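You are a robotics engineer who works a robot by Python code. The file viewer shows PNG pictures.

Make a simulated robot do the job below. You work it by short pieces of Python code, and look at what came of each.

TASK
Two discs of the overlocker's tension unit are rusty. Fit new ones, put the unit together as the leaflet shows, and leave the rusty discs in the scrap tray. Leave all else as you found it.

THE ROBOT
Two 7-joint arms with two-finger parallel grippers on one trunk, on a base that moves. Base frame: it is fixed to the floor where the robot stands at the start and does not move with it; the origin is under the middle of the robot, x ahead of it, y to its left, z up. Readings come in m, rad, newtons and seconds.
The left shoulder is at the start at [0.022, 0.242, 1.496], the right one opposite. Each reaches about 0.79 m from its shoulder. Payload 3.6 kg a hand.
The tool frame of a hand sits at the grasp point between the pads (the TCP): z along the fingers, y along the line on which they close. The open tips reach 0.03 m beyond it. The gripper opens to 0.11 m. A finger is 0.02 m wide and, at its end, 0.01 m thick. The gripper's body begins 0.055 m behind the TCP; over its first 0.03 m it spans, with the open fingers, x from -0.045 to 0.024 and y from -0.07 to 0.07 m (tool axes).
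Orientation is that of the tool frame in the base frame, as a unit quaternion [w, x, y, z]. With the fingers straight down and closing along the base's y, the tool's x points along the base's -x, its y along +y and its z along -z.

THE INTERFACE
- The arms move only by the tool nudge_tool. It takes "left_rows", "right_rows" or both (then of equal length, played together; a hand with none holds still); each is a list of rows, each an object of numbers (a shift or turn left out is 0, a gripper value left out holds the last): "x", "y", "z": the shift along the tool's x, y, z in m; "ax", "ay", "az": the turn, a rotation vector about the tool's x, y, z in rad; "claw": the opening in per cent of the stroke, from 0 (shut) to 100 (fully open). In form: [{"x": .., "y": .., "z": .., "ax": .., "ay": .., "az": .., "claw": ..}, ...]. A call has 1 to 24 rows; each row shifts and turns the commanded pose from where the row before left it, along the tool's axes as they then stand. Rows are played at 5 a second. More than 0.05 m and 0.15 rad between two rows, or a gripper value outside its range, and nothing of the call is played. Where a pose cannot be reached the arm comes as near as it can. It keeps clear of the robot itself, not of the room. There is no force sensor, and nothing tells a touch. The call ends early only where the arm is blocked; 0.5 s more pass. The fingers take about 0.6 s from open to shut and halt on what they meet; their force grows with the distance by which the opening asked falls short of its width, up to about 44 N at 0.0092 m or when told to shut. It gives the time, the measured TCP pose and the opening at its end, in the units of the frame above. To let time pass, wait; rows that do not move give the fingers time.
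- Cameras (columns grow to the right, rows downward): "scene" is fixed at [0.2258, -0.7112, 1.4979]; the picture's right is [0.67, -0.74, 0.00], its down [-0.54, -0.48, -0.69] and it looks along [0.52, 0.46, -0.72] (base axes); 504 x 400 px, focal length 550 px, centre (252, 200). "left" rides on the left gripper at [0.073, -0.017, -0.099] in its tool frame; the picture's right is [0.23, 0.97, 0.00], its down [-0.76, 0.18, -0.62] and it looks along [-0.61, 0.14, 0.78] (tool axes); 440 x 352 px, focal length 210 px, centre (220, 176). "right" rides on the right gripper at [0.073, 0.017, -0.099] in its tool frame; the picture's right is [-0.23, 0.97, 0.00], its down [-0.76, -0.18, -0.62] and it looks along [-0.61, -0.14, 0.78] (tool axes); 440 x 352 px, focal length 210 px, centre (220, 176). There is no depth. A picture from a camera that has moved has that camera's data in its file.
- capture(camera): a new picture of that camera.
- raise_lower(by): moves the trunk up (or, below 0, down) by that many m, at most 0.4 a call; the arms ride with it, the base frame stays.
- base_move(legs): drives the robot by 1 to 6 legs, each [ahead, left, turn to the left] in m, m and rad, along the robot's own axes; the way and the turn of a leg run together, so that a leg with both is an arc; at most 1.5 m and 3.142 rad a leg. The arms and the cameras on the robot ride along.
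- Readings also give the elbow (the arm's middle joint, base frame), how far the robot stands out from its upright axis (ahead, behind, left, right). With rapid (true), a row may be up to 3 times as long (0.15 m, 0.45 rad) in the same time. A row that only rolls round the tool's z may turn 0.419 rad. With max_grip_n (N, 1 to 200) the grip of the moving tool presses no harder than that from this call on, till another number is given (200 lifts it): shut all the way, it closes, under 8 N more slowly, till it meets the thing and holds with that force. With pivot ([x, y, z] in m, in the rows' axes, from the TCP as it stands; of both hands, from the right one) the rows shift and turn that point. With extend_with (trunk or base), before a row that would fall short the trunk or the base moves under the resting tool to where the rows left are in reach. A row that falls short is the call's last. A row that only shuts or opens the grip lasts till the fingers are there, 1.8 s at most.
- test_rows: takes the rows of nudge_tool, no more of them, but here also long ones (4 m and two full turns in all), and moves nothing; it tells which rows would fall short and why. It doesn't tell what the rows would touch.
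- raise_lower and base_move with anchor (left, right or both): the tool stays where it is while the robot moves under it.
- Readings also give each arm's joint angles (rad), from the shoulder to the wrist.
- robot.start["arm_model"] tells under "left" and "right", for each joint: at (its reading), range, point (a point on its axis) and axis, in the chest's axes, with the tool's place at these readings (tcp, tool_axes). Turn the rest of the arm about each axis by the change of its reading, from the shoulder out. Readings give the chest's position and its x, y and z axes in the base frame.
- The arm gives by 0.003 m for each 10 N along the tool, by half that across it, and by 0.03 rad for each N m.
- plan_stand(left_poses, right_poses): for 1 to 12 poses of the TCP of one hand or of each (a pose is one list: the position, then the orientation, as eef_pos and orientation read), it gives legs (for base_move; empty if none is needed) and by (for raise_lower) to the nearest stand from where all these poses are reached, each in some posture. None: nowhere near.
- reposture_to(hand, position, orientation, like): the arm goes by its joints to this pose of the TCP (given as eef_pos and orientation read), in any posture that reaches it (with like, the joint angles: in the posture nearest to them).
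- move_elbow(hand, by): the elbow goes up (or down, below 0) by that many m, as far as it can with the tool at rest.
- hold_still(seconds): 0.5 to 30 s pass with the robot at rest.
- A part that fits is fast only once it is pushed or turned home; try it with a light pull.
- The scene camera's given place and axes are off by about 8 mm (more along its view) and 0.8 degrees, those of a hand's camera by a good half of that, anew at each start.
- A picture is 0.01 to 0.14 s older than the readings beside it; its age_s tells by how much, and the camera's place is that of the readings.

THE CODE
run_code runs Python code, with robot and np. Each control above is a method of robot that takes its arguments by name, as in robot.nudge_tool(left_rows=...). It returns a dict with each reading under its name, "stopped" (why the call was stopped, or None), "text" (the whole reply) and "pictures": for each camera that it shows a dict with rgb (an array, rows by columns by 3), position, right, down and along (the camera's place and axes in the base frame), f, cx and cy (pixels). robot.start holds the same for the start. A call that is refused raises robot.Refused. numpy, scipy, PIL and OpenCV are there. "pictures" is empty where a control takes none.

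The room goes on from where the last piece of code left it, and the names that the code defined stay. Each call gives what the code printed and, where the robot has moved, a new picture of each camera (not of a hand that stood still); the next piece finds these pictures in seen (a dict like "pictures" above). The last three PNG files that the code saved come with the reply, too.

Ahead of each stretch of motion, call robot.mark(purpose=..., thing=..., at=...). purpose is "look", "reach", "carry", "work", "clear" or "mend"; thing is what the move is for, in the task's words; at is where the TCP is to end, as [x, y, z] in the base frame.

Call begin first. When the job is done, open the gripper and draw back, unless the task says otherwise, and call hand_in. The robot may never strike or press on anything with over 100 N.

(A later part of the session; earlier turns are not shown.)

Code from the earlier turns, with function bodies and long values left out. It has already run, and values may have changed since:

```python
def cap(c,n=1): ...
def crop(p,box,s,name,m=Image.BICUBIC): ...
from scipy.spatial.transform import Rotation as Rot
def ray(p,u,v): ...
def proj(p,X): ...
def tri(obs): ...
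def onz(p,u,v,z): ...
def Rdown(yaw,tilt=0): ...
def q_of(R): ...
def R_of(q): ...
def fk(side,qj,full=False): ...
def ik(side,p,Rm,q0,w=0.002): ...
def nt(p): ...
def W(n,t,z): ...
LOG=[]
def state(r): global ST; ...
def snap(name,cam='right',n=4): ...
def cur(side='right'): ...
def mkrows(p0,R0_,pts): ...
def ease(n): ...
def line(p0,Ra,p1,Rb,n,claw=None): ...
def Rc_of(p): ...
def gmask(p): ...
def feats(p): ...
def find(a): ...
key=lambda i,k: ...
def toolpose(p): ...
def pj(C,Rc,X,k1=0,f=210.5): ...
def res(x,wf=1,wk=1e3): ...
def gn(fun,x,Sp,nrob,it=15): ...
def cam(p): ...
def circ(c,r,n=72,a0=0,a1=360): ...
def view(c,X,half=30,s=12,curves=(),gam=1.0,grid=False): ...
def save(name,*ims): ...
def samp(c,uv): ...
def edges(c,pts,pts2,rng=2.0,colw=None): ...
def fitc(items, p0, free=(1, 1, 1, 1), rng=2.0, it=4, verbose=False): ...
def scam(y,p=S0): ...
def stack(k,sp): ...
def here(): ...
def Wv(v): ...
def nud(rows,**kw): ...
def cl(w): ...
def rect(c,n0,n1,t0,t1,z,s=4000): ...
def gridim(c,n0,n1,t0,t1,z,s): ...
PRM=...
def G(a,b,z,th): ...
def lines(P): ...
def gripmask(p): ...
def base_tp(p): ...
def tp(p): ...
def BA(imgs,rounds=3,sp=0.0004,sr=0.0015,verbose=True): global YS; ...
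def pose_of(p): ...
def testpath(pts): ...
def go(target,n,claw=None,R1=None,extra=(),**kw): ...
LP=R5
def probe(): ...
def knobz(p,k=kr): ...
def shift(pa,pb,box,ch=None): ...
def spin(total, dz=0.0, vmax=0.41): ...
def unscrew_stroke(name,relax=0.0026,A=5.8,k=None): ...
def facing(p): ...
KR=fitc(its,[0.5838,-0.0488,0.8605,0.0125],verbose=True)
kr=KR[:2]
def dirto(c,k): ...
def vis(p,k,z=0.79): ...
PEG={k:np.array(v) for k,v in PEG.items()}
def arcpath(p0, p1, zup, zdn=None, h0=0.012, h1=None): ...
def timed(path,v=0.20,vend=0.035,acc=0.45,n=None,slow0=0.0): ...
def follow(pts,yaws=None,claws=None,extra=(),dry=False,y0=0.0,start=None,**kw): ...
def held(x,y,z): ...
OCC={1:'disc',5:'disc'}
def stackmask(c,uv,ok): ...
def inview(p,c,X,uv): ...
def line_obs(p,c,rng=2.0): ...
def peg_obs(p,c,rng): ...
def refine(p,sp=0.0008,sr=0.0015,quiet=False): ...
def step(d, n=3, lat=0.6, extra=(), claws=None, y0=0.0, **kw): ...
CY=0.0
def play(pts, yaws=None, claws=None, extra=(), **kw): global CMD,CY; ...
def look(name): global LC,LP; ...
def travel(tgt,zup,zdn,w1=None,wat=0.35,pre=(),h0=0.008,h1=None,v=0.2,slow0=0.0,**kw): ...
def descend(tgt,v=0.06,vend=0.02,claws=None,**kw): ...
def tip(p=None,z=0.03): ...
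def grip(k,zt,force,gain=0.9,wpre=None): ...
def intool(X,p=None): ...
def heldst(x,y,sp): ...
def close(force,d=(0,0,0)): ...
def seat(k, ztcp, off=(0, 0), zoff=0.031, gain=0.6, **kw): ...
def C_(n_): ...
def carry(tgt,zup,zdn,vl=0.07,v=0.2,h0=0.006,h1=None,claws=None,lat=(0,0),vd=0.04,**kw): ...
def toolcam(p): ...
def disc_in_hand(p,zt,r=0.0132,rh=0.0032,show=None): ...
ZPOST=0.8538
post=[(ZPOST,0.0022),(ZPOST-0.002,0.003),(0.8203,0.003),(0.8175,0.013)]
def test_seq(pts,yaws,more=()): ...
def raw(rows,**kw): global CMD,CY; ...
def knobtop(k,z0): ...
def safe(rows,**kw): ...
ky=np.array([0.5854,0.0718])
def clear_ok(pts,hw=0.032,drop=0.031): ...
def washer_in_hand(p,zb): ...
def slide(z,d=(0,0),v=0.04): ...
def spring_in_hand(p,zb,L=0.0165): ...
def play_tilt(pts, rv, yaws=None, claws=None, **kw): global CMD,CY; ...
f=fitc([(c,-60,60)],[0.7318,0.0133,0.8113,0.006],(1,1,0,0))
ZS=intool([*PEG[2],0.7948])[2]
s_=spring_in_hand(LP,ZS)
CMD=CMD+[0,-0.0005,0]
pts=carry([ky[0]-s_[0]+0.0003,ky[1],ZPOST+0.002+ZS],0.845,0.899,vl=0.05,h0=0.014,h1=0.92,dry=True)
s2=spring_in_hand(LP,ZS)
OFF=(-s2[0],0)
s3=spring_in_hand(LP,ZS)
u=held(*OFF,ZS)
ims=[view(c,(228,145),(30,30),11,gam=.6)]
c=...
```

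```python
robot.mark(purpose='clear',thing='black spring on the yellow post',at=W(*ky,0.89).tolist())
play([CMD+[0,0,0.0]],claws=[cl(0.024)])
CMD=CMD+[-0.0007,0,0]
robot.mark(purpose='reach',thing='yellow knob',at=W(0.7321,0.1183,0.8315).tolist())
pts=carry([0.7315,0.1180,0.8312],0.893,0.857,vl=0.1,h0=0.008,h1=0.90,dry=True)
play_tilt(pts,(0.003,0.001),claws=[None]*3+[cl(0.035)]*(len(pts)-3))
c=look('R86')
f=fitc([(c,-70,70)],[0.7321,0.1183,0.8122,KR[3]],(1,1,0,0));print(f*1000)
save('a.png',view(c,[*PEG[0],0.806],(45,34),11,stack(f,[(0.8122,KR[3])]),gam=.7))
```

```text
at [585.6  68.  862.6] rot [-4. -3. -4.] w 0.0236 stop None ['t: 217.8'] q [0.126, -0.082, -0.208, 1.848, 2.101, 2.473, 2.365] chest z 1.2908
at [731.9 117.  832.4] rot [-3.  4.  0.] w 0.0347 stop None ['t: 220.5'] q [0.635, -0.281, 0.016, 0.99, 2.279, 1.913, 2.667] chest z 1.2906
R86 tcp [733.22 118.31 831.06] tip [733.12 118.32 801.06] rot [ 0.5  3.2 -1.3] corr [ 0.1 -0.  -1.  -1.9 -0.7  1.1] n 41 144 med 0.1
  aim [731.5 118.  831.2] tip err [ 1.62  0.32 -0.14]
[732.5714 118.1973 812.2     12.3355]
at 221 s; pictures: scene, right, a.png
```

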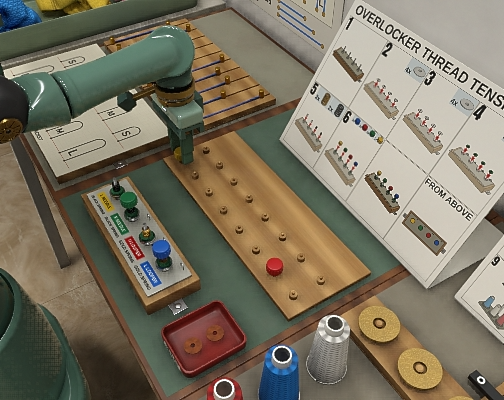

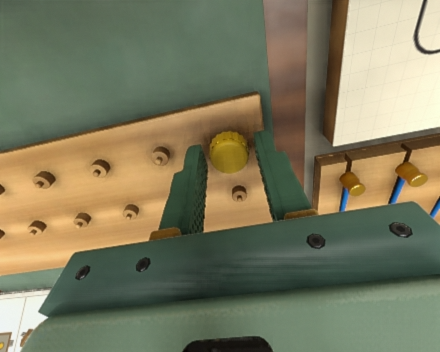

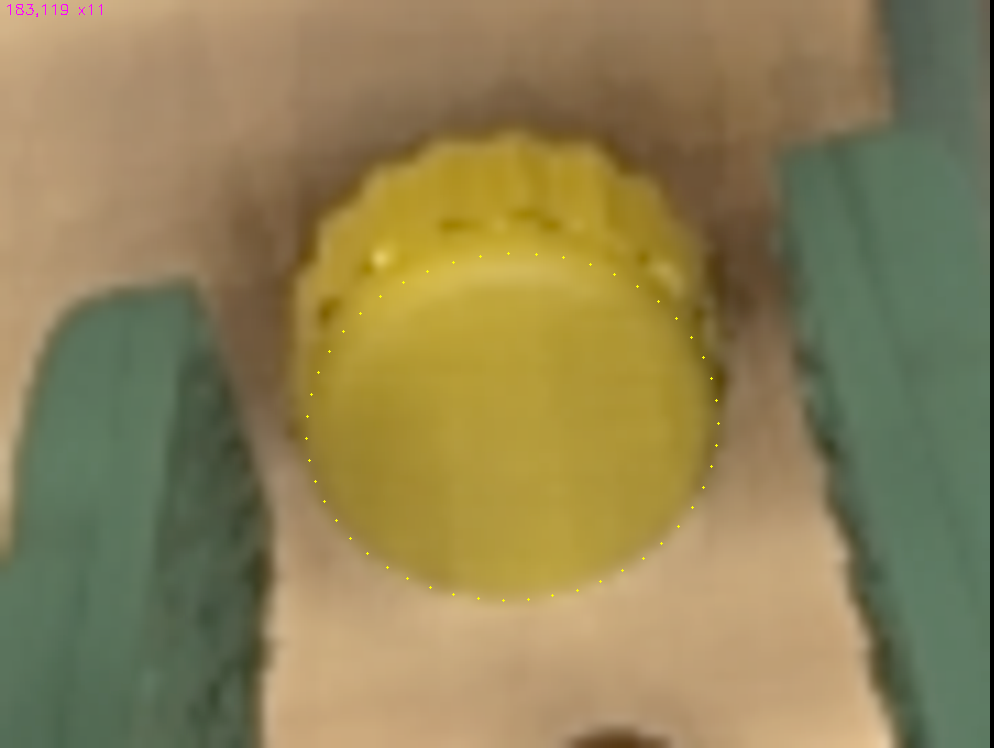

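```python
close(30,(-0.4,0,0))
c=look('R87');ZK=intool([*PEG[0],0.8122])[2];print(ZK)
def knob_in_hand(p,zk):
    f=fitc([(toolcam(p),-50,50)],[0,0,-zk,KR[3]],(1,1,0,0),rng=2);print('knob in hand (n,t)',(f[:2]*1000).round(2));return f[:2]
k_=knob_in_hand(LP,ZK);print('ref',end=' ');knob_in_hand([q_ for q_ in LOG if q_['name']=='R44'][0],0.0203)
del OCC[0];CMD=CMD+[0.0007,0,0]
robot.mark(purpose='carry',thing='yellow knob onto its post',at=W(*ky,0.8845).tolist())
YE=5.85
a=-np.array([r_['az'] for r_ in spin(-YE)]);n=len(a)
lift=np.array([CMD+[0,0,d] for d in(0.003,0.009)])
zh=0.8735+ZK
mid=timed(arcpath(lift[-1],[*ky,zh+0.005],0.85,zh+0.007,h0=0.012,h1=zh+0.015),n=n,vend=0.05)
pts=np.vstack([lift,mid,[*ky,zh+0.002],[*ky,zh]]);yaws=np.r_[0,0,np.cumsum(a),YE,YE];yaws[-3]=YE
print(np.c_[pts,yaws].round(3));t=test_seq(pts,yaws);print(t)
assert 'every row' in t
play(pts,yaws,rapid=True)
c=look('R88');k_=knob_in_hand(LP,ZK);OFF=(-k_[0],k_[1])
print('underside',held(*OFF,ZK+0.017)*1000,'post',ky*1000)
save('a.png',view(c,(228,140),(36,40),10,stack(ky,post[:2])+heldst(*OFF,[(ZK,KR[3])]),gam=.7))
```

```text
at [731.6 117.1 832.6] rot [-4. -1.  0.] w 0.0256 stop None ['t: 221.9'] q [0.632, -0.284, 0.016, 0.995, 2.274, 1.911, 2.669] chest z 1.2906
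R87 tcp [733.   118.41 831.09] tip [733.05 118.29 801.09] rot [-3.8 -1.6 -2. ] corr [ 1.4  0.6 -0.3  1.1  0.5 -0.3] n 42 146 med 0.11
  aim [731.1 118.  831.2] tip err [ 1.95  0.29 -0.11]
0.01889000514494024
knob in hand (n,t) [-0.35 -0.17]
ref knob in hand (n,t) [0.14 0.18]
[[0.732 0.118 0.834 0.   ]
 [0.732 0.118 0.84  0.   ]
 [0.732 0.118 0.845 0.15 ]
 [0.732 0.118 0.852 0.45 ]
 [0.73  0.117 0.861 0.831]
 [0.725 0.116 0.871 1.212]
 [0.716 0.113 0.88  1.592]
 [0.704 0.109 0.887 1.973]
 [0.692 0.105 0.893 2.354]
 [0.679 0.101 0.897 2.735]
 [0.666 0.097 0.899 3.115]
 [0.653 0.093 0.902 3.496]
 [0.639 0.089 0.903 3.877]
 [0.626 0.085 0.904 4.258]
 [0.613 0.081 0.904 4.638]
 [0.602 0.077 0.903 5.019]
 [0.594 0.074 0.902 5.4  ]
 [0.587 0.072 0.901 5.7  ]
 [0.585 0.072 0.897 5.85 ]
 [0.585 0.072 0.894 5.85 ]
 [0.585 0.072 0.892 5.85 ]]
every row is in reach
at [583.2  70.8 893.9] rot [   0.   -2. -431.] w 0.0256 stop None ['t: 226.4'] q [0.445, 0.452, -0.763, 1.927, 2.871, 2.351, -2.714] chest z 1.2909
R88 tcp [584.58  72.39 893.57] tip [584.57  72.4  863.57] rot [   0.1    0.4 -431.6] corr [-0.2  0.4 -0.8 -0.3  0.1  1.4] n 289 43 med 0.1
  aim [585.4   71.8  892.39] tip err [-0.83  0.6   1.18]
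knob in hand (n,t) [-0.68  0.16]
underside [584.0231  72.8298 857.6789] post [585.4  71.8]
at 226 s; pictures: scene, right, a.png
```

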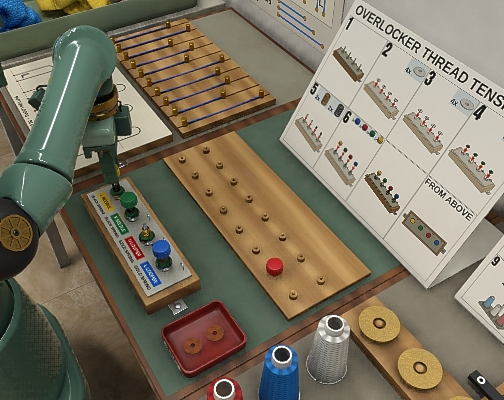

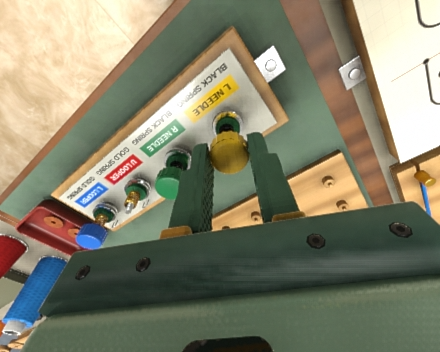

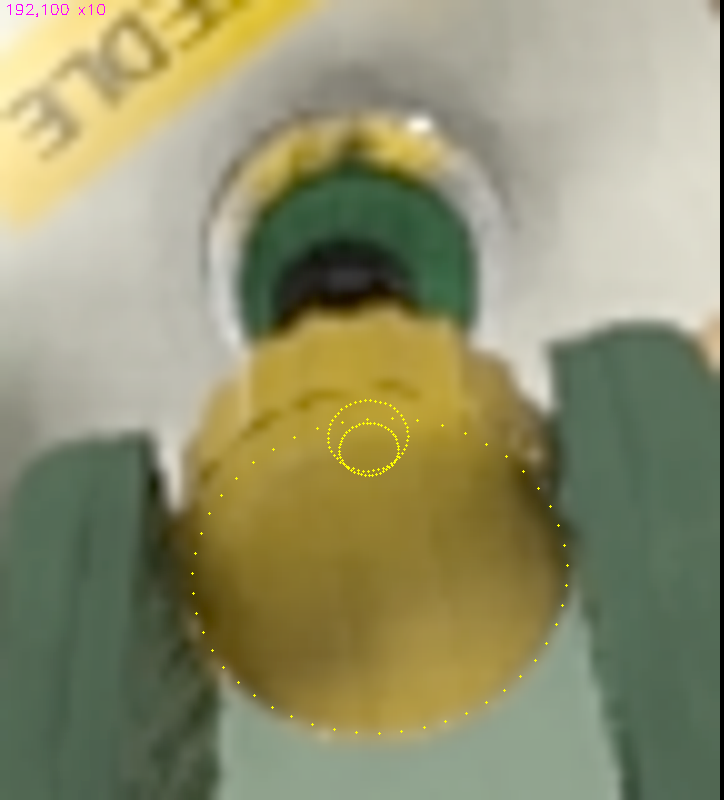

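```python
OFF=(0.0006,0.0)
seat(ky,CMD[2]-0.0058,OFF,ZK+0.017,gain=0.55,v=0.02)
c=look('R89');k_=knob_in_hand(LP,ZK);print('underside',held(*OFF,ZK+0.017)*1000,'post',ky*1000)
```

```text
miss [ 1.38 -0.85]
at [585.9  69.6 887.8] rot [  -1.   -4. -435.] w 0.0256 stop None ['t: 227.3'] q [0.433, 0.443, -0.756, 1.909, 2.868, 2.325, -2.712] chest z 1.2909
R89 tcp [585.83  71.78 886.88] tip [585.9   71.74 856.88] rot [  -0.7   -2.5 -433.4] corr [-1.  -0.   0.1 -1.4  1.3  2.1] n 283 34 med 0.1
  aim [586.16  71.33 886.59] tip err [-0.26  0.41  0.29]
knob in hand (n,t) [-0.71  0.13]
underside [585.3703  71.9889 850.9841] post [585.4  71.8]
at 227 s; pictures: scene, right
```

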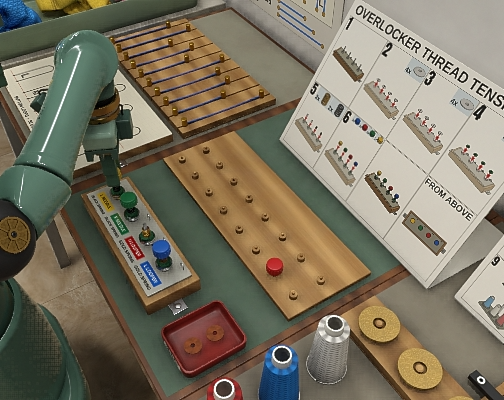

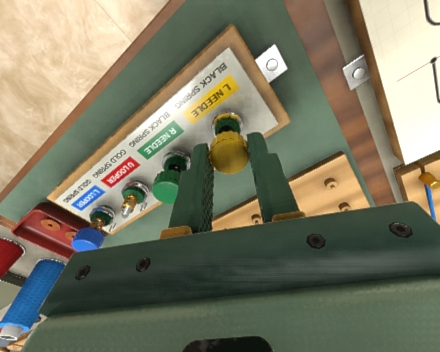

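```python
robot.mark(purpose='work',thing='yellow knob: screw it on',at=W(*ky,0.880).tolist())
raw([dict(z=0.0018),dict(z=0.0018),dict(z=0.0014)])
c=look('R90');print('top',knobtop(ky,tp(LP)[0][2]-ZK));k_=knob_in_hand(LP,ZK)
AS=2*np.pi
safe(spin(AS,0.001),pivot=[0.0006,0,0.025])
c=look('R91');print('top',knobtop(ky,tp(LP)[0][2]-ZK),CY);k_=knob_in_hand(LP,ZK)
```

```text
at [585.9  70.4 883.8] rot [   0.   -2. -435.] w 0.0256 stop None ['t: 228.0'] q [0.426, 0.438, -0.75, 1.897, 2.869, 2.313, -2.714] chest z 1.2905
R90 tcp [586.34  71.49 883.05] tip [586.36  71.45 853.05] rot [  -1.2   -1.2 -433.4] corr [-0.2 -0.1 -0.1  1.2  0.3  1.3] n 281 25 med 0.1
  aim [586.16  71.33 881.59] tip err [0.21 0.12 1.46]
top 0.8644698853178224
knob in hand (n,t) [-0.7  0.1]
at [586.7  69.9 883.2] rot [  -1.   -4. -437.] w 0.0253 stop None ['t: 232.3'] q [0.147, -0.091, -0.211, 1.897, 1.969, 2.63, 2.674] chest z 1.2904
R91 tcp [586.23  71.48 881.95] tip [586.33  71.39 851.95] rot [  -2.2   -4.2 -435.6] corr [ 0.8  1.3 -1.4  0.9  0.1  2. ] n 281 24 med 0.1
  aim [586.16  71.33 880.59] tip err [0.18 0.06 1.36]
top 0.8635535655495304 -0.43318530717958625
knob in hand (n,t) [-0.63  0.08]
at 232 s; pictures: scene, right
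```

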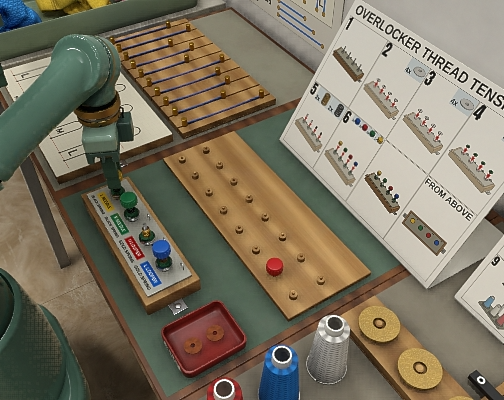

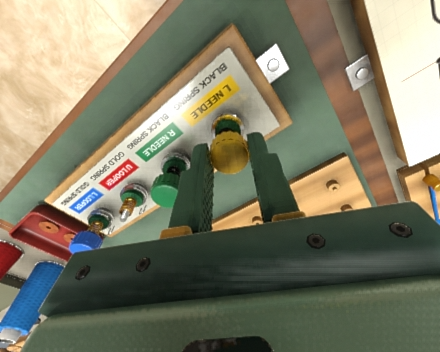

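```python
safe([dict(claw=cl(0.035),z=-0.0007,x=0.0005),dict(claw=cl(0.035))]+spin(-AS))
c=look('R92');print('top',knobtop(ky,0.8635),CY,'axis miss',(ky-tip(z=0.025)[:2])*1000)
```

```text
at [584.7  71.1 882.1] rot [   1.   -4. -429.] w 0.0345 stop None ['t: 237.1'] q [0.393, 0.41, -0.712, 1.901, 2.81, 2.339, -2.772] chest z 1.2906
R92 tcp [584.94  72.43 881.66] tip [585.06  72.44 851.66] rot [   1.2   -3.8 -428.2] corr [-0.7  0.7 -0.   0.1 -0.4  1.1] n 274 8 med 0.1
  aim [585.7   71.54 881.29] tip err [-0.64  0.9   0.37]
top 0.8644595936567612 5.85 axis miss [ 0.3567 -0.6376]
at 237 s; pictures: scene, right
```

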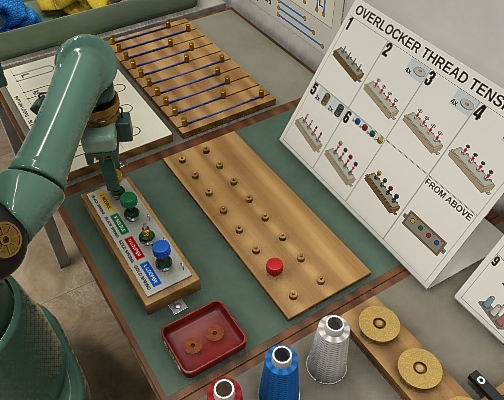

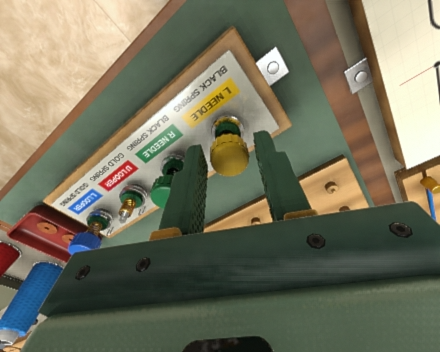

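```python
def P_(n_): return [q_ for q_ in LOG if q_['name']==n_][-1]
def ktop(p,k,z0):
    c=cam(p);f=facing(p);a=fitc([(c,f-45,f+45)],[*k,z0,KR[3]],(0,0,1,0))[2];b=fitc([(c,f+180-45,f+180+45)],[*k,z0-0.015,0.0128],(0,0,1,0),rng=1.5)[2];return round(a*1000,2),round(b*1000,2)
for n_,z0 in(('R40',.861),('R41',.862),('R42',.863),('R43',.864),('R90',.8645),('R91',.8635),('R92',.864)): print(n_,ktop(P_(n_),ky,z0))
save('a.png',*[view(cam(P_(n_)),[*ky,0.85],(22,34),10,stack(ky,[(0.8635,KR[3])]),gam=.7) for n_ in('R43','R91','R92')])
```

```text
R40 (np.float64(861.42), np.float64(846.79))
R41 (np.float64(861.92), np.float64(848.03))
R42 (np.float64(862.83), np.float64(849.1))
R43 (np.float64(863.86), np.float64(850.14))
R90 (np.float64(864.52), np.float64(850.71))
R91 (np.float64(863.57), np.float64(849.81))
R92 (np.float64(864.43), np.float64(850.15))
at 237 s; pictures: a.png
```

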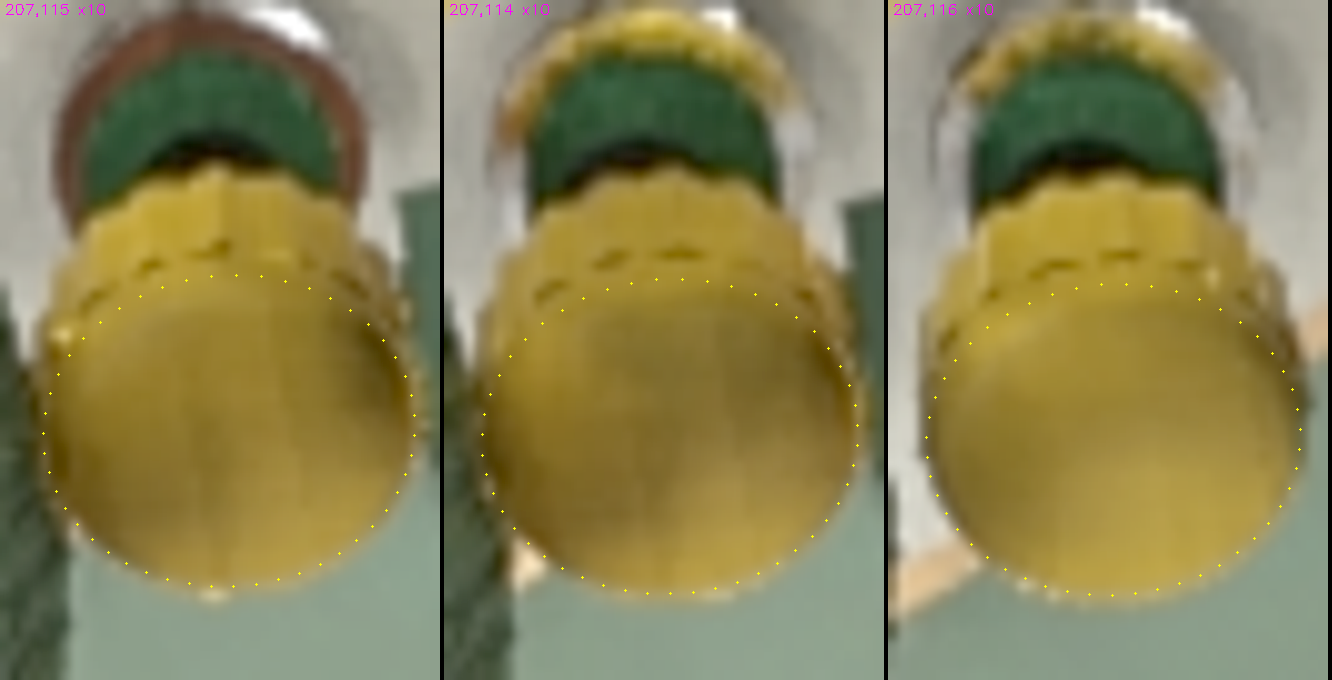

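```python
safe([dict(claw=0,y=-0.0003,x=-0.0002),dict(claw=0)]+spin(6.4,0.00102),max_grip_n=30)
c=look('R93');print(ktop(LP,ky,0.863))
safe([dict(claw=cl(0.035))]+spin(-6.4)+[dict(claw=0)])
safe(spin(6.4,0.00102))
c=look('R94');print(ktop(LP,ky,0.862),CY)
```

```text
at [584.6  70.9 881.6] rot [  -2.    2. -552.] w 0.0256 stop None ['t: 241.9'] q [0.15, -0.075, -0.225, 1.892, 1.991, 2.63, 2.81] chest z 1.2906
R93 tcp [584.93  72.16 880.29] tip [584.88  72.12 850.29] rot [  -1.7    1.2 -549.9] corr [-0.8  1.   0.4  0.  -0.7  0.3] n 285 32 med 0.1
  aim [585.76  71.19 880.27] tip err [-0.88  0.93  0.02]
(np.float64(863.4), np.float64(848.96))
at [584.3  70.9 879. ] rot [   1.   -6. -435.] w 0.0256 stop None ['t: 247.5'] q [0.386, 0.41, -0.71, 1.895, 2.812, 2.327, -2.761] chest z 1.2902
at [586.2  71.6 877.7] rot [  -1.    4. -549.] w 0.0256 stop None ['t: 251.6'] q [0.147, -0.077, -0.222, 1.888, 2.004, 2.615, 2.817] chest z 1.29
R94 tcp [585.27  71.93 877.7 ] tip [585.19  71.95 847.7 ] rot [  -0.3    2.5 -546.9] corr [-0.8  0.6  0.8 -1.  -0.   0.5] n 283 29 med 0.1
  aim [585.76  71.19 879.25] tip err [-0.57  0.76 -1.55]
(np.float64(861.7), np.float64(847.95)) -0.550000000000001
at 252 s; pictures: scene, right
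```

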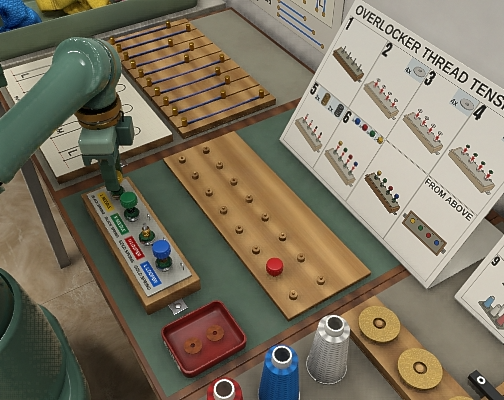

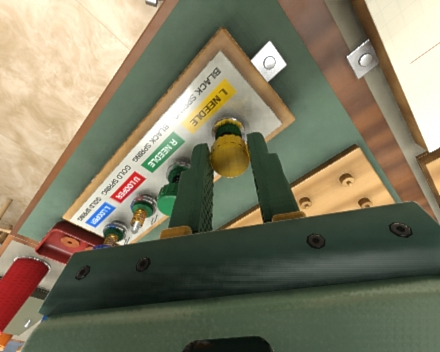

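```python
def yawlag():
    y=np.radians(facing(LP));return ((y-CY+np.pi)%(2*np.pi)-np.pi)*1000
print('lag',yawlag())
safe([dict(claw=cl(0.035),z=-0.0005),dict(claw=cl(0.035))]+spin(-6.4)+[dict(claw=0)],max_grip_n=22)
c=look('R95');print(ktop(LP,ky,0.862),'lag',yawlag())
safe(spin(5.75,0.0009))
c=look('R96');print(ktop(LP,ky,0.861),'lag',yawlag(),CY)
save('a.png',*[view(cam(P_(n_)),(229,150),(24,26),13,gam=.7) for n_ in('R95','R96')])
```

```text
lag 3.0608252116839374
at [585.5  71.8 879.4] rot [   2.    0. -429.] w 0.0257 stop None ['t: 256.9'] q [0.394, 0.414, -0.714, 1.89, 2.822, 2.325, -2.765] chest z 1.2899
R95 tcp [586.1   71.5  878.32] tip [586.09  71.5  848.32] rot [  -0.1    0.3 -428.3] corr [-0.4  0.3 -0.5  0.6 -0.1  0.8] n 278 20 med 0.11
  aim [585.76  71.19 879.75] tip err [ 0.33  0.31 -1.43]
(np.float64(861.74), np.float64(847.91)) lag 4.877541258729856
at [586.5  70.5 879.1] rot [-1. -4. 93.] w 0.0256 stop None ['t: 260.5'] q [0.147, -0.075, -0.223, 1.887, 2.014, 2.601, 2.189] chest z 1.2905
R96 tcp [586.13  71.85 877.46] tip [586.16  71.81 847.46] rot [-1.4 -1.  94.5] corr [-0.4  0.  -1.4  0.7  0.2  0.4] n 245 72 med 0.1
  aim [585.76  71.19 878.85] tip err [ 0.4   0.63 -1.39]
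(np.float64(860.7), np.float64(847.08)) lag -5.510995634577132 0.09999999999999895
at 261 s; pictures: scene, right, a.png
```

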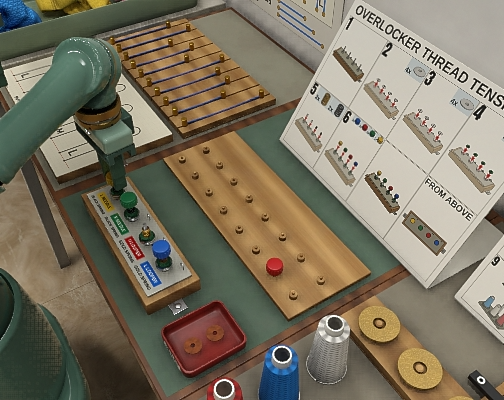

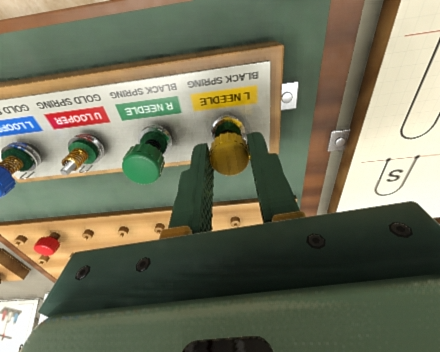

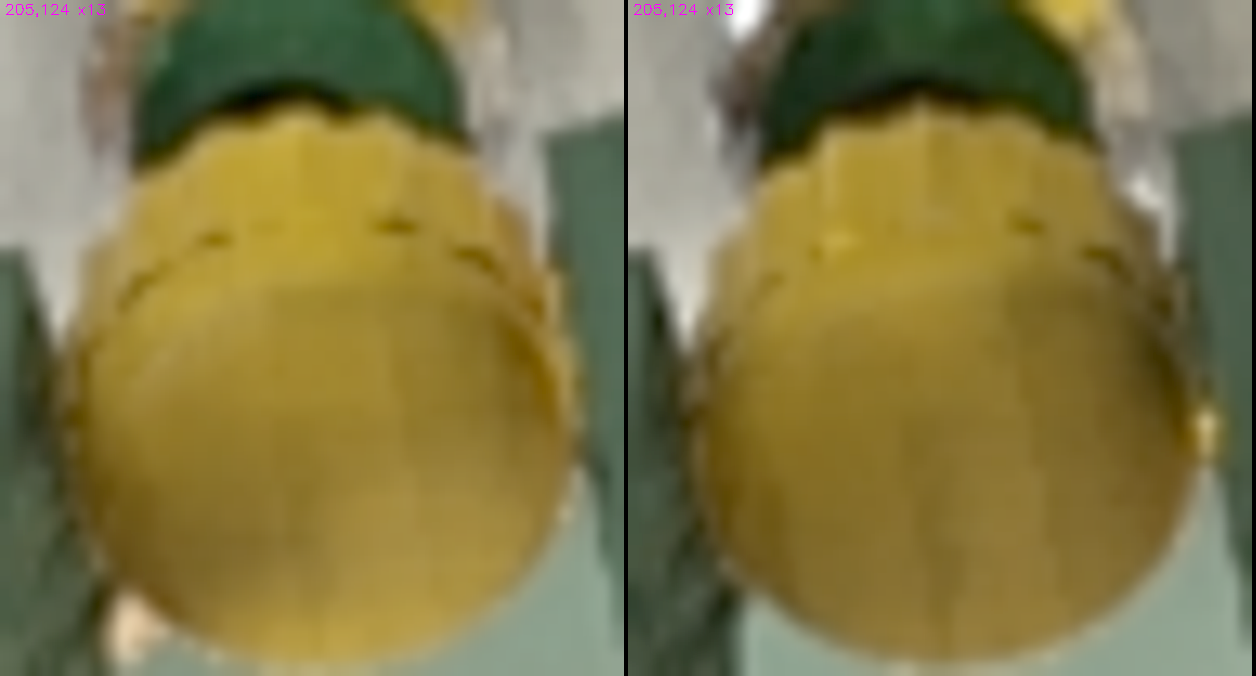

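```python
safe([dict(az=0.1),dict(az=0.14),dict(az=0.14),dict(az=0.12),dict(az=0.08)])
c=look('R97');print(ktop(LP,ky,0.861),'lag',yawlag(),CY)
save('a.png',*[view(cam(P_(n_)),(229,150),(24,26),13,gam=.7) for n_ in('R96','R97')])
```

```text
at [586.4  70.  879. ] rot [  -4.   -1. -480.] w 0.0257 stop None ['t: 262.1'] q [0.147, -0.086, -0.216, 1.883, 1.998, 2.602, 2.747] chest z 1.2907
R97 tcp [586.04  71.58 877.38] tip [586.01  71.45 847.38] rot [  -4.4   -0.1 -479.3] corr [-0.7  0.8 -0.3  0.4  0.6  0.5] n 279 20 med 0.11
  aim [585.76  71.19 878.85] tip err [ 0.26  0.27 -1.47]
(np.float64(860.7), np.float64(846.86)) lag 0.7499093072156349 -0.4800000000000011
at 262 s; pictures: scene, right, a.png
```

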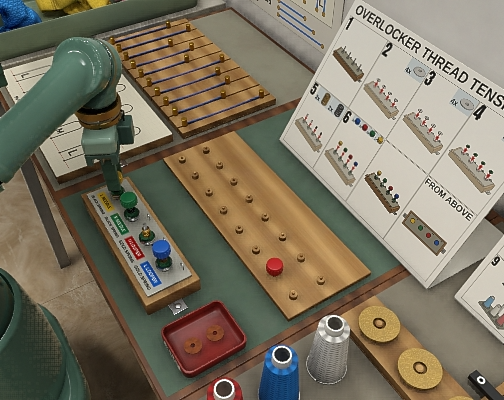

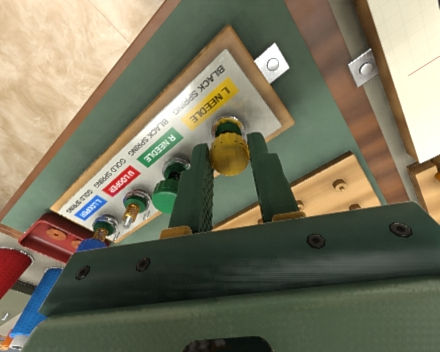

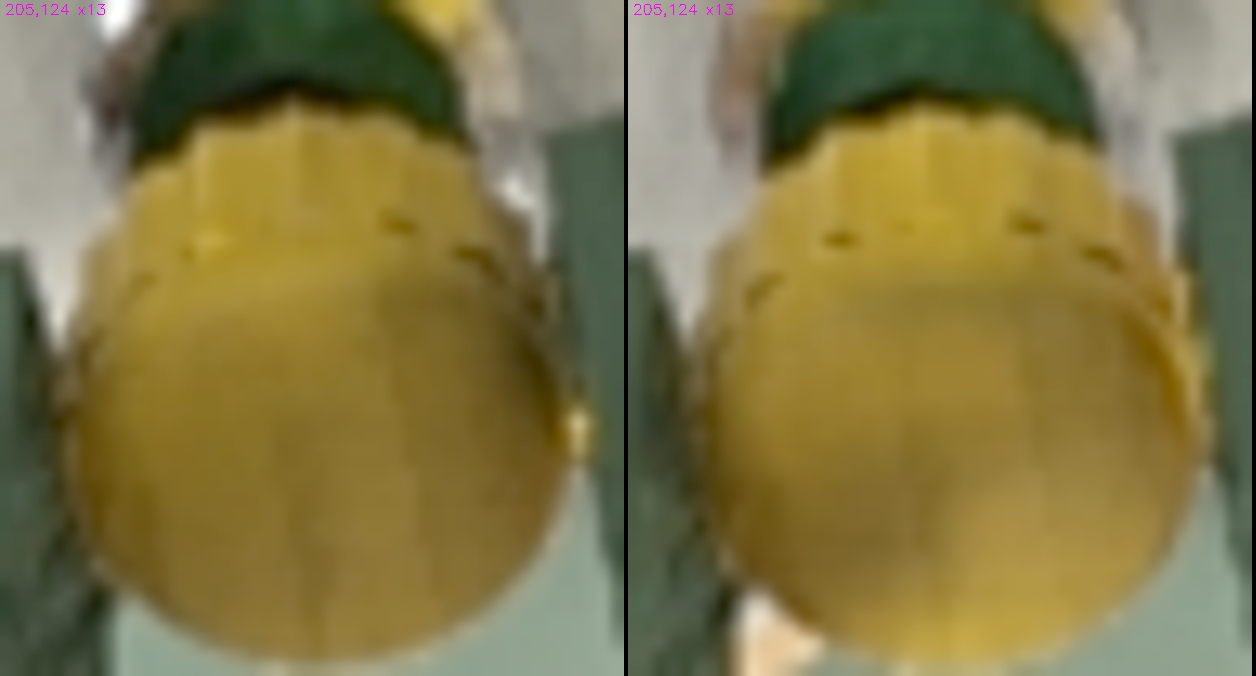

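```python
safe([dict(claw=cl(0.035))]+spin(-2.2)+[dict(claw=0)],max_grip_n=22)
c=look('R98');print(ktop(LP,ky,0.861),'lag',yawlag(),CY)
safe([dict(az=0.1),dict(az=0.2),dict(az=0.26),dict(az=0.2),dict(az=0.14),dict(az=0.08)])
c=look('R99');print(ktop(LP,ky,0.861),'lag',yawlag(),CY)
save('a.png',*[view(cam(P_(n_)),(229,150),(24,26),13,gam=.7) for n_ in('R98','R99')])
```

```text
at [585.8  69.2 878.1] rot [  -1.    7. 1719.] w 0.0257 stop None ['t: 265.2'] q [0.314, 0.314, -0.59, 1.885, 2.62, 2.435, 1.169] chest z 1.2903
R98 tcp [585.78  71.33 877.19] tip [585.67  71.22 847.19] rot [   0.4    5.8 1720.1] corr [2.2 0.9 1.  0.4 0.3 1.1] n 140 100 med 0.12
  aim [585.76  71.19 878.85] tip err [-0.09  0.03 -1.66]
(np.float64(861.53), np.float64(846.97)) lag 0.07731086244433527 1.719999999999999
at [585.4  69.  878.1] rot [  2.  -2. 746.] w 0.0257 stop None ['t: 266.7'] q [0.208, 0.122, -0.387, 1.888, 2.279, 2.574, 1.794] chest z 1.2899
R99 tcp [585.05  71.14 877.08] tip [584.98  71.23 847.08] rot [  3.7   1.2 750.8] corr [ 0.4  0.4 -0.5 -0.1  1.1  4.5] n 186 120 med 0.1
  aim [585.76  71.19 878.85] tip err [-0.78  0.04 -1.77]
(np.float64(860.62), np.float64(846.89)) lag 10.764084091886783 0.7399999999999991
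at 267 s; pictures: scene, right, a.png
```

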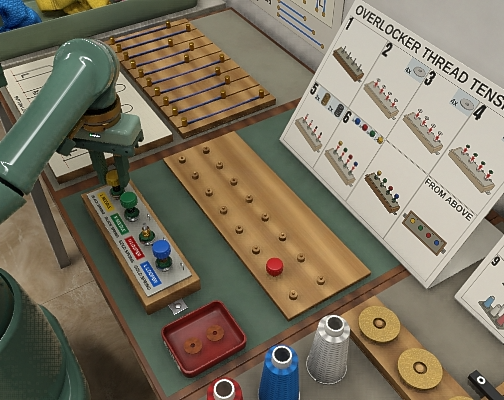

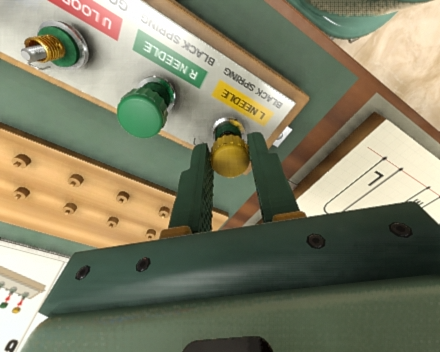

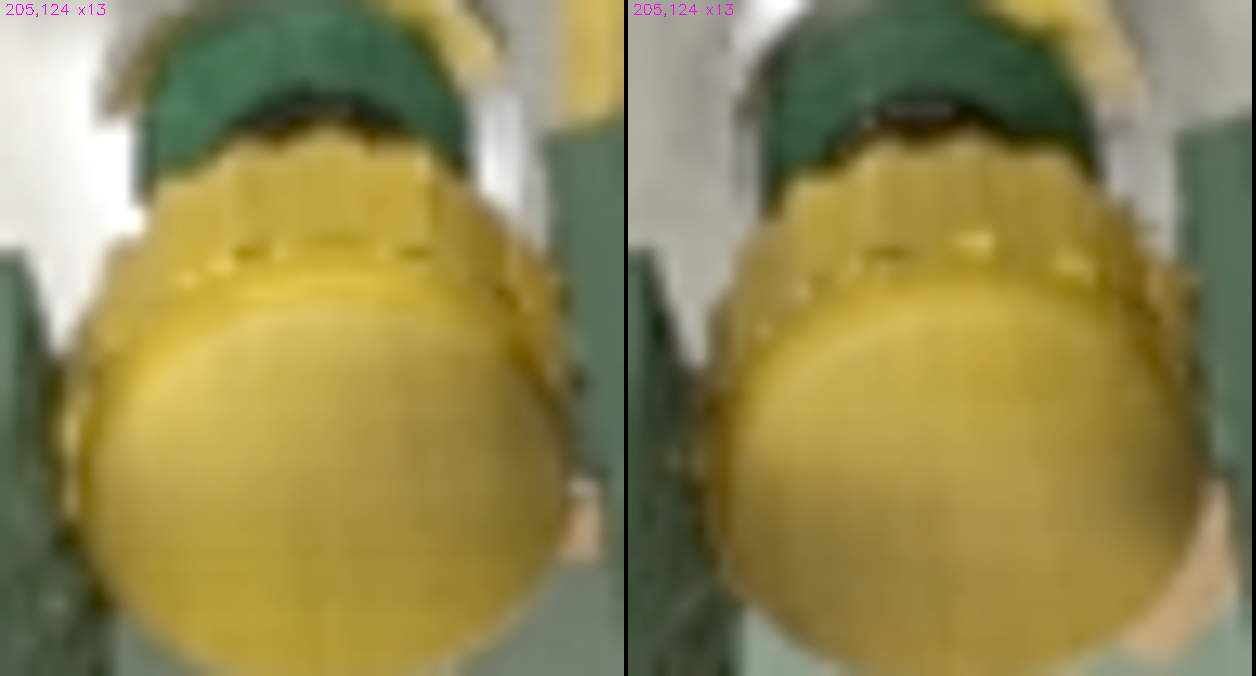

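```python
safe([dict(az=0.08),dict(az=0.08),dict(az=0.04)])
c=look('R100');print(ktop(LP,ky,0.861),'lag',yawlag(),CY)
safe([dict(z=-0.002),dict(z=-0.002)])
c=look('R101');print(ktop(LP,ky,0.861),'lag',yawlag(),CY)
save('a.png',*[view(cam(P_(n_)),(229,150),(20,26),11,gam=.7) for n_ in('R99','R100','R101')])
```

```text
at [585.9  69.6 878.4] rot [ -2.  -2. 544.] w 0.0257 stop None ['t: 268.2'] q [0.194, 0.087, -0.361, 1.888, 2.22, 2.587, 1.948] chest z 1.2901
R100 tcp [585.43  71.73 877.44] tip [585.49  71.71 847.44] rot [ -1.3  -1.8 543.5] corr [ 0.3  0.2 -0.6  0.   0.  -0. ] n 214 139 med 0.1
  aim [585.76  71.19 878.85] tip err [-0.27  0.52 -1.41]
(np.float64(860.53), np.float64(846.92)) lag 3.4767996074314134 0.5399999999999991
at [586.   69.6 878.5] rot [ -4.  -1. 540.] w 0.0257 stop None ['t: 269.0'] q [0.195, 0.087, -0.363, 1.888, 2.215, 2.594, 1.946] chest z 1.2901
R101 tcp [585.53  71.81 877.46] tip [585.52  71.75 847.46] rot [ -1.8   0.9 541.5] corr [ 0.  -0.3 -0.7  2.4  0.6  1.9] n 214 140 med 0.1
  aim [585.76  71.19 882.85] tip err [-0.24  0.56 -5.39]
(np.float64(860.64), np.float64(847.02)) lag 1.456484135655245 0.5399999999999991
at 269 s; pictures: scene, right, a.png
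```

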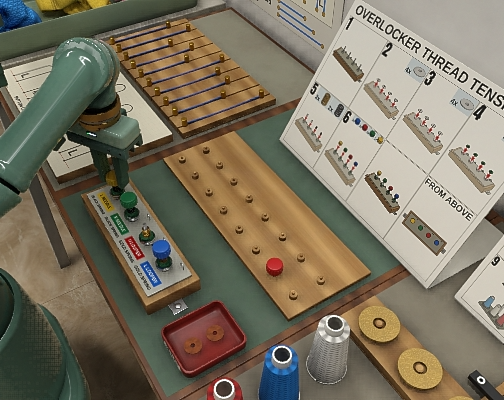

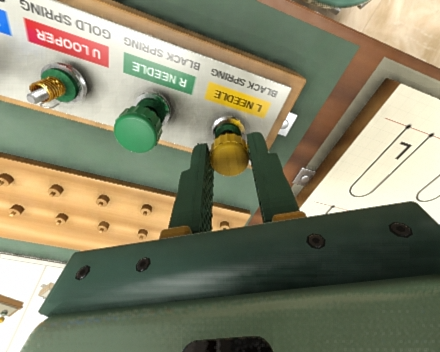

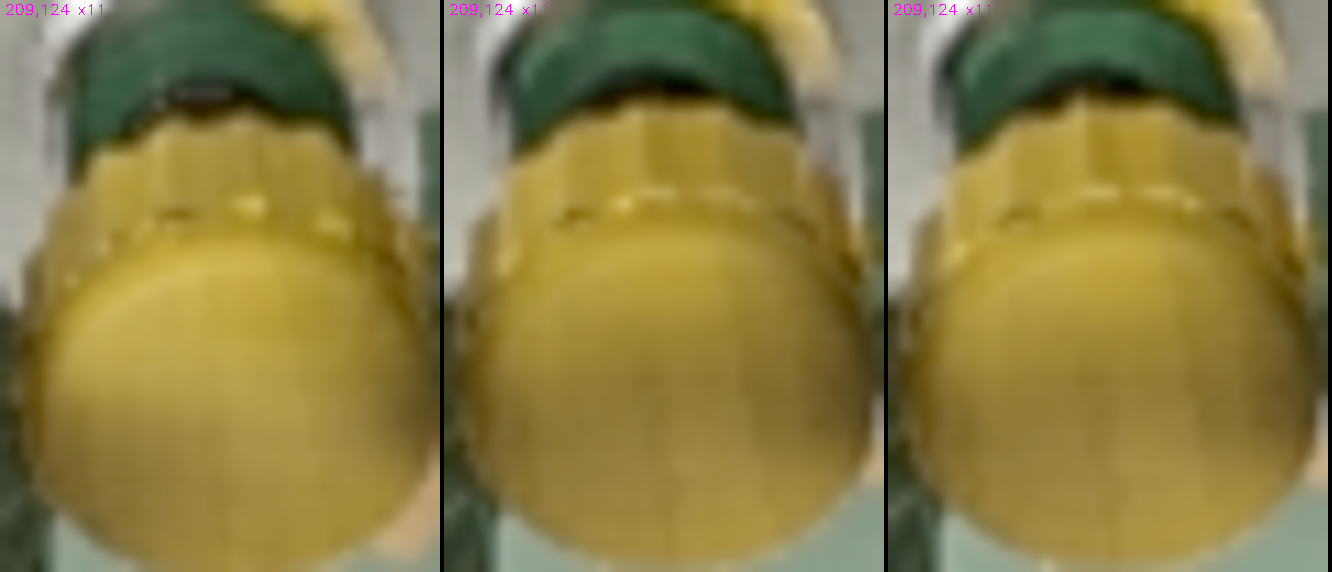

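```python
robot.mark(purpose='clear',thing='yellow knob, screwed home',at=W(*ky,0.90).tolist())
raw([dict(z=0.004),dict(claw=cl(0.035))])
CMD=CMD+[0,0.0003,-0.001]
robot.mark(purpose='reach',thing='red knob',at=W(0.7291,-0.1974,0.831).tolist())
pts=carry([0.7288,-0.1971,0.8312],0.902,0.857,vl=0.1,h0=0.012,h1=0.90,dry=True);print(pts.round(3));clear_ok(pts,hw=0.03)
n=len(pts);i0=int(np.argmax(pts[:,2]>0.897));m=7
yaws=np.r_[np.full(i0,CY),CY*(1-ease(m)),np.zeros(n-i0-m)];print(test_seq(pts,yaws))
play(pts,yaws)
c=look('R102')
f=fitc([(c,-70,70)],[0.7291,-0.1974,0.8118,KR[3]],(1,1,0,0));print(f*1000)
save('a.png',view(c,[*PEG[6],0.806],(45,34),11,stack(f,[(0.8118,KR[3])]),gam=.7))
```

```text
at [584.6  71.4 878.6] rot [ -2.  -0. 540.] w 0.0346 stop None ['t: 270.4'] q [0.195, 0.086, -0.361, 1.887, 2.215, 2.594, 1.944] chest z 1.2901
[[ 0.586  0.071  0.887]
 [ 0.587  0.07   0.903]
 [ 0.599  0.046  0.906]
 [ 0.617  0.013  0.906]
 [ 0.635 -0.021  0.904]
 [ 0.654 -0.056  0.901]
 [ 0.672 -0.09   0.897]
 [ 0.69  -0.125  0.891]
 [ 0.708 -0.158  0.883]
 [ 0.722 -0.185  0.872]
 [ 0.729 -0.197  0.86 ]
 [ 0.729 -0.197  0.851]
 [ 0.729 -0.197  0.844]
 [ 0.729 -0.197  0.836]
 [ 0.729 -0.197  0.831]]
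clearance 0.0121
every row is in reach
at [ 728.9 -196.5  831.8] rot [-4. -1. -2.] w 0.0346 stop None ['t: 273.7'] q [0.707, 0.171, 0.407, 0.897, 2.433, 1.873, 2.122] chest z 1.2899
R102 tcp [ 730.45 -197.44  831.3 ] tip [ 730.44 -197.57  801.3 ] rot [-4.2  0.4  0.1] corr [-0.4 -1.2 -0.2 -0.7  0.2  1.5] n 38 109 med 0.1
  aim [ 728.8 -197.1  831.2] tip err [ 1.64 -0.47  0.1 ]
[ 729.1608 -197.3774  811.8      12.3355]
at 274 s; pictures: scene, right, a.png
```

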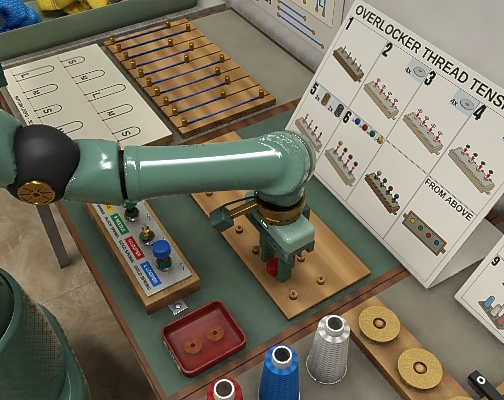

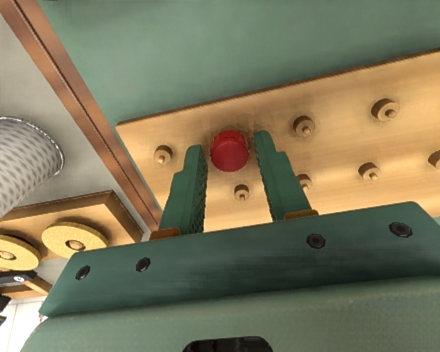

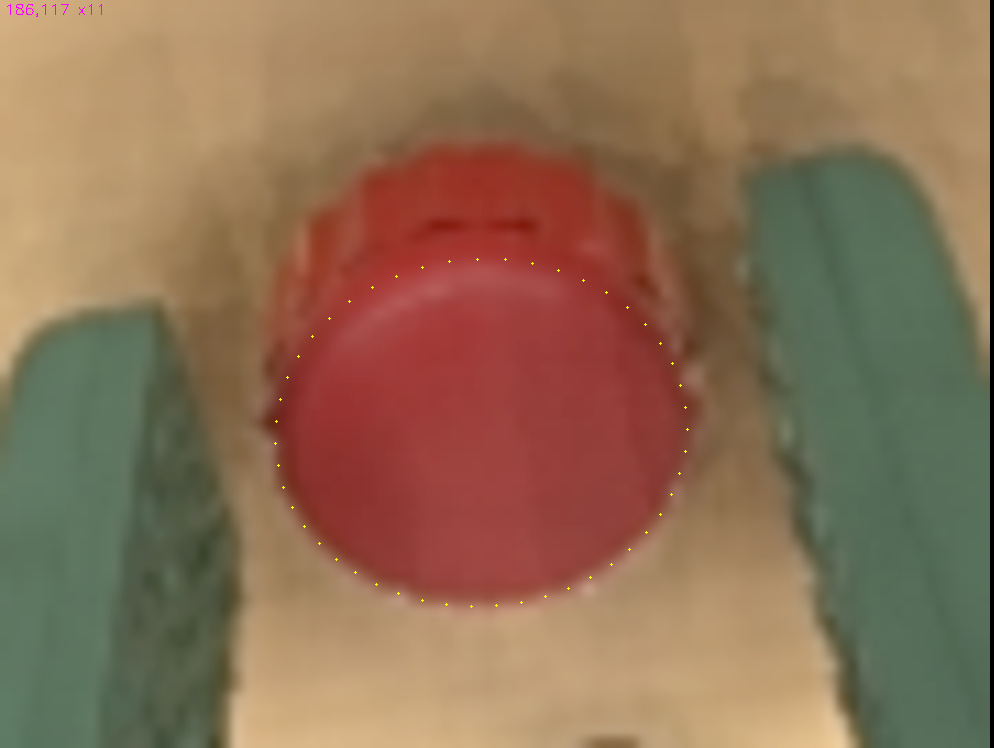

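```python
close(30,(-0.8,0.1,0))
c=look('R103');ZK=intool([*PEG[6],0.8118])[2];print(ZK);k_=knob_in_hand(LP,ZK)
assert 0.025<ST['right_gripper_width']<0.0265
del OCC[6];CMD=CMD+[0.0006,-0.0002,0]
robot.mark(purpose='carry',thing='red knob onto its post',at=W(*kr,0.8845).tolist())
YE=5.4
a=-np.array([r_['az'] for r_ in spin(-YE)]);n=len(a)
lift=np.array([CMD+[0,0,d] for d in(0.003,0.009)])
zh=0.8735+ZK
mid=timed(arcpath(lift[-1],[*kr,zh+0.006],0.852,zh+0.009,h0=0.018,h1=zh+0.024),n=n,vend=0.05)
pts=np.vstack([lift,mid,[*kr,zh+0.002],[*kr,zh]]);yaws=np.r_[0,0,np.cumsum(a),YE,YE];yaws[-3]=YE
print(np.c_[pts,yaws].round(3));t=test_seq(pts,yaws);print(t)
kb=G(0.584,PRM['lb']-PRM['ls'],0.,PRM['th'])[:2];print([(round(np.linalg.norm(p_[:2]-kb),3),round(p_[2]-0.037,3)) for p_ in pts[-9:]])
assert 'every row' in t
```

```text
at [ 728.2 -197.3  833. ] rot [ 0. -2. -2.] w 0.0258 stop None ['t: 275.0'] q [0.7, 0.171, 0.408, 0.908, 2.435, 1.878, 2.117] chest z 1.2899
R103 tcp [ 728.87 -197.34  831.21] tip [ 728.88 -197.33  801.21] rot [ 0.3 -0.2 -0.2] corr [ 1.7 -0.7 -0.1 -0.8  0.3  2. ] n 39 112 med 0.1
  aim [ 728.  -197.   831.2] tip err [ 0.88 -0.33  0.01]
0.019410777964495047
knob in hand (n,t) [-0.02 -0.23]
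[[ 0.729 -0.197  0.834  0.   ]
 [ 0.729 -0.197  0.84   0.   ]
 [ 0.729 -0.197  0.847  0.15 ]
 [ 0.728 -0.197  0.859  0.45 ]
 [ 0.723 -0.192  0.873  0.859]
 [ 0.713 -0.181  0.885  1.268]
 [ 0.7   -0.168  0.894  1.677]
 [ 0.687 -0.155  0.9    2.086]
 [ 0.674 -0.141  0.904  2.495]
 [ 0.66  -0.127  0.907  2.905]
 [ 0.646 -0.113  0.909  3.314]
 [ 0.632 -0.098  0.911  3.723]
 [ 0.619 -0.084  0.911  4.132]
 [ 0.605 -0.07   0.91   4.541]
 [ 0.594 -0.059  0.908  4.95 ]
 [ 0.586 -0.051  0.905  5.25 ]
 [ 0.584 -0.049  0.899  5.4  ]
 [ 0.584 -0.049  0.895  5.4  ]
 [ 0.584 -0.049  0.893  5.4  ]]
every row is in reach
[(np.float64(0.063), np.float64(0.872)), (np.float64(0.051), np.float64(0.874)), (np.float64(0.044), np.float64(0.874)), (np.float64(0.045), np.float64(0.873)), (np.float64(0.052), np.float64(0.871)), (np.float64(0.058), np.float64(0.868)), (np.float64(0.06), np.float64(0.862)), (np.float64(0.06), np.float64(0.858)), (np.float64(0.06), np.float64(0.856))]
at 275 s; pictures: scene, right
```

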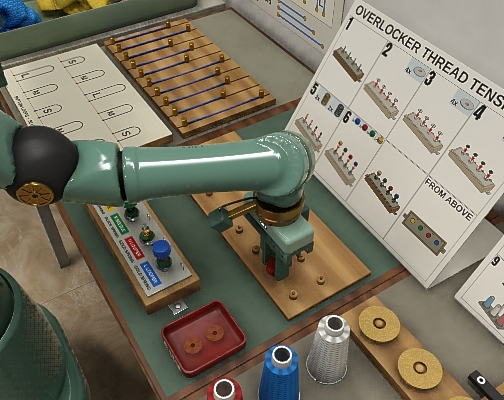

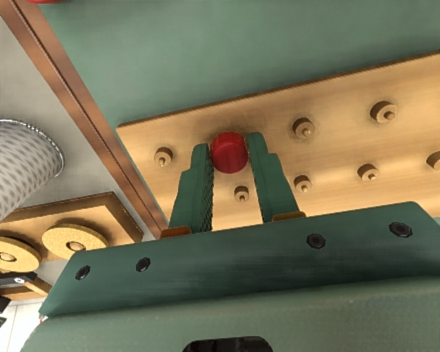

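```python
print(len(pts), pts[0], pts[-1], yaws[0], yaws[-1], CMD, CY)
r=play(pts,yaws,rapid=True)
look('R104')
k_=knob_in_hand(LP,ZK)
print(k_, CMD, CY)
```

```text
19 [ 0.7286 -0.1972  0.8342] [ 0.5842 -0.0489  0.8929] 0.0 5.4 [ 0.7286 -0.1972  0.8312] 0.0
at [581.8 -50.9 893.7] rot [   2.   -2. -886.] w 0.0258 stop None ['t: 279.1'] q [0.201, 0.555, -0.333, 1.976, 2.847, 2.365, -2.639] chest z 1.29
R104 tcp [581.92 -49.86 893.21] tip [582.   -49.88 863.21] rot [   0.6   -2.8 -884. ] corr [ 0.6  1.1 -0.9 -0.6 -0.1  0.7] n 172 105 med 0.1
  aim [584.2  -48.85 892.91] tip err [-2.19 -1.03  0.3 ]
knob in hand (n,t) [-0.08 -0.26]
[-0.0001 -0.0003] [ 0.5842 -0.0489  0.8929] 5.4
at 279 s; pictures: scene, right
```

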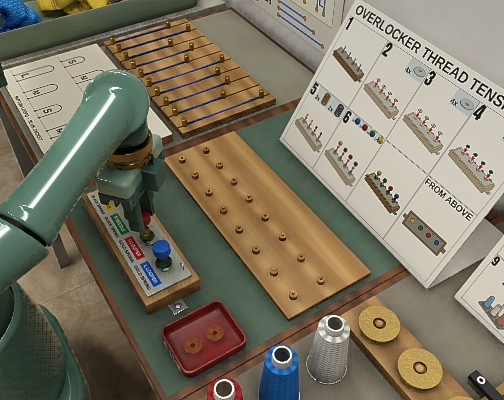

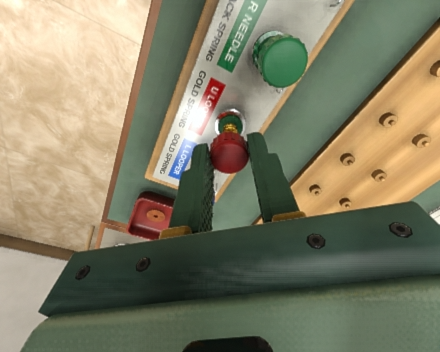

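```python
OFF=(-k_[0],0)
seat(kr,CMD[2]-0.0018,OFF,ZK+0.017,gain=0.6,v=0.02)
look('R105')
u=held(OFF[0],OFF[1],ZK+0.017);print('underside',u*1000,'miss',(np.array(kr)-u[:2])*1000)
save('a.png',view(cam(LP),(229,140),(30,36),10))
```

```text
miss [2.23 0.98]
at [583.4 -51.1 891.6] rot [   1.   -4. -888.] w 0.0258 stop None ['t: 279.8'] q [0.201, 0.548, -0.333, 1.965, 2.845, 2.356, -2.637] chest z 1.29
R105 tcp [583.32 -49.48 890.72] tip [583.42 -49.54 860.72] rot [  -0.2   -4.  -884.6] corr [-0.3  0.4 -0.3  1.6 -0.4 -1. ] n 176 103 med 0.1
  aim [585.53 -48.27 891.11] tip err [-2.11 -1.27 -0.39]
underside [583.3929 -49.4901 854.3052] miss [0.8047 0.6373]
at 280 s; pictures: scene, a.png
```

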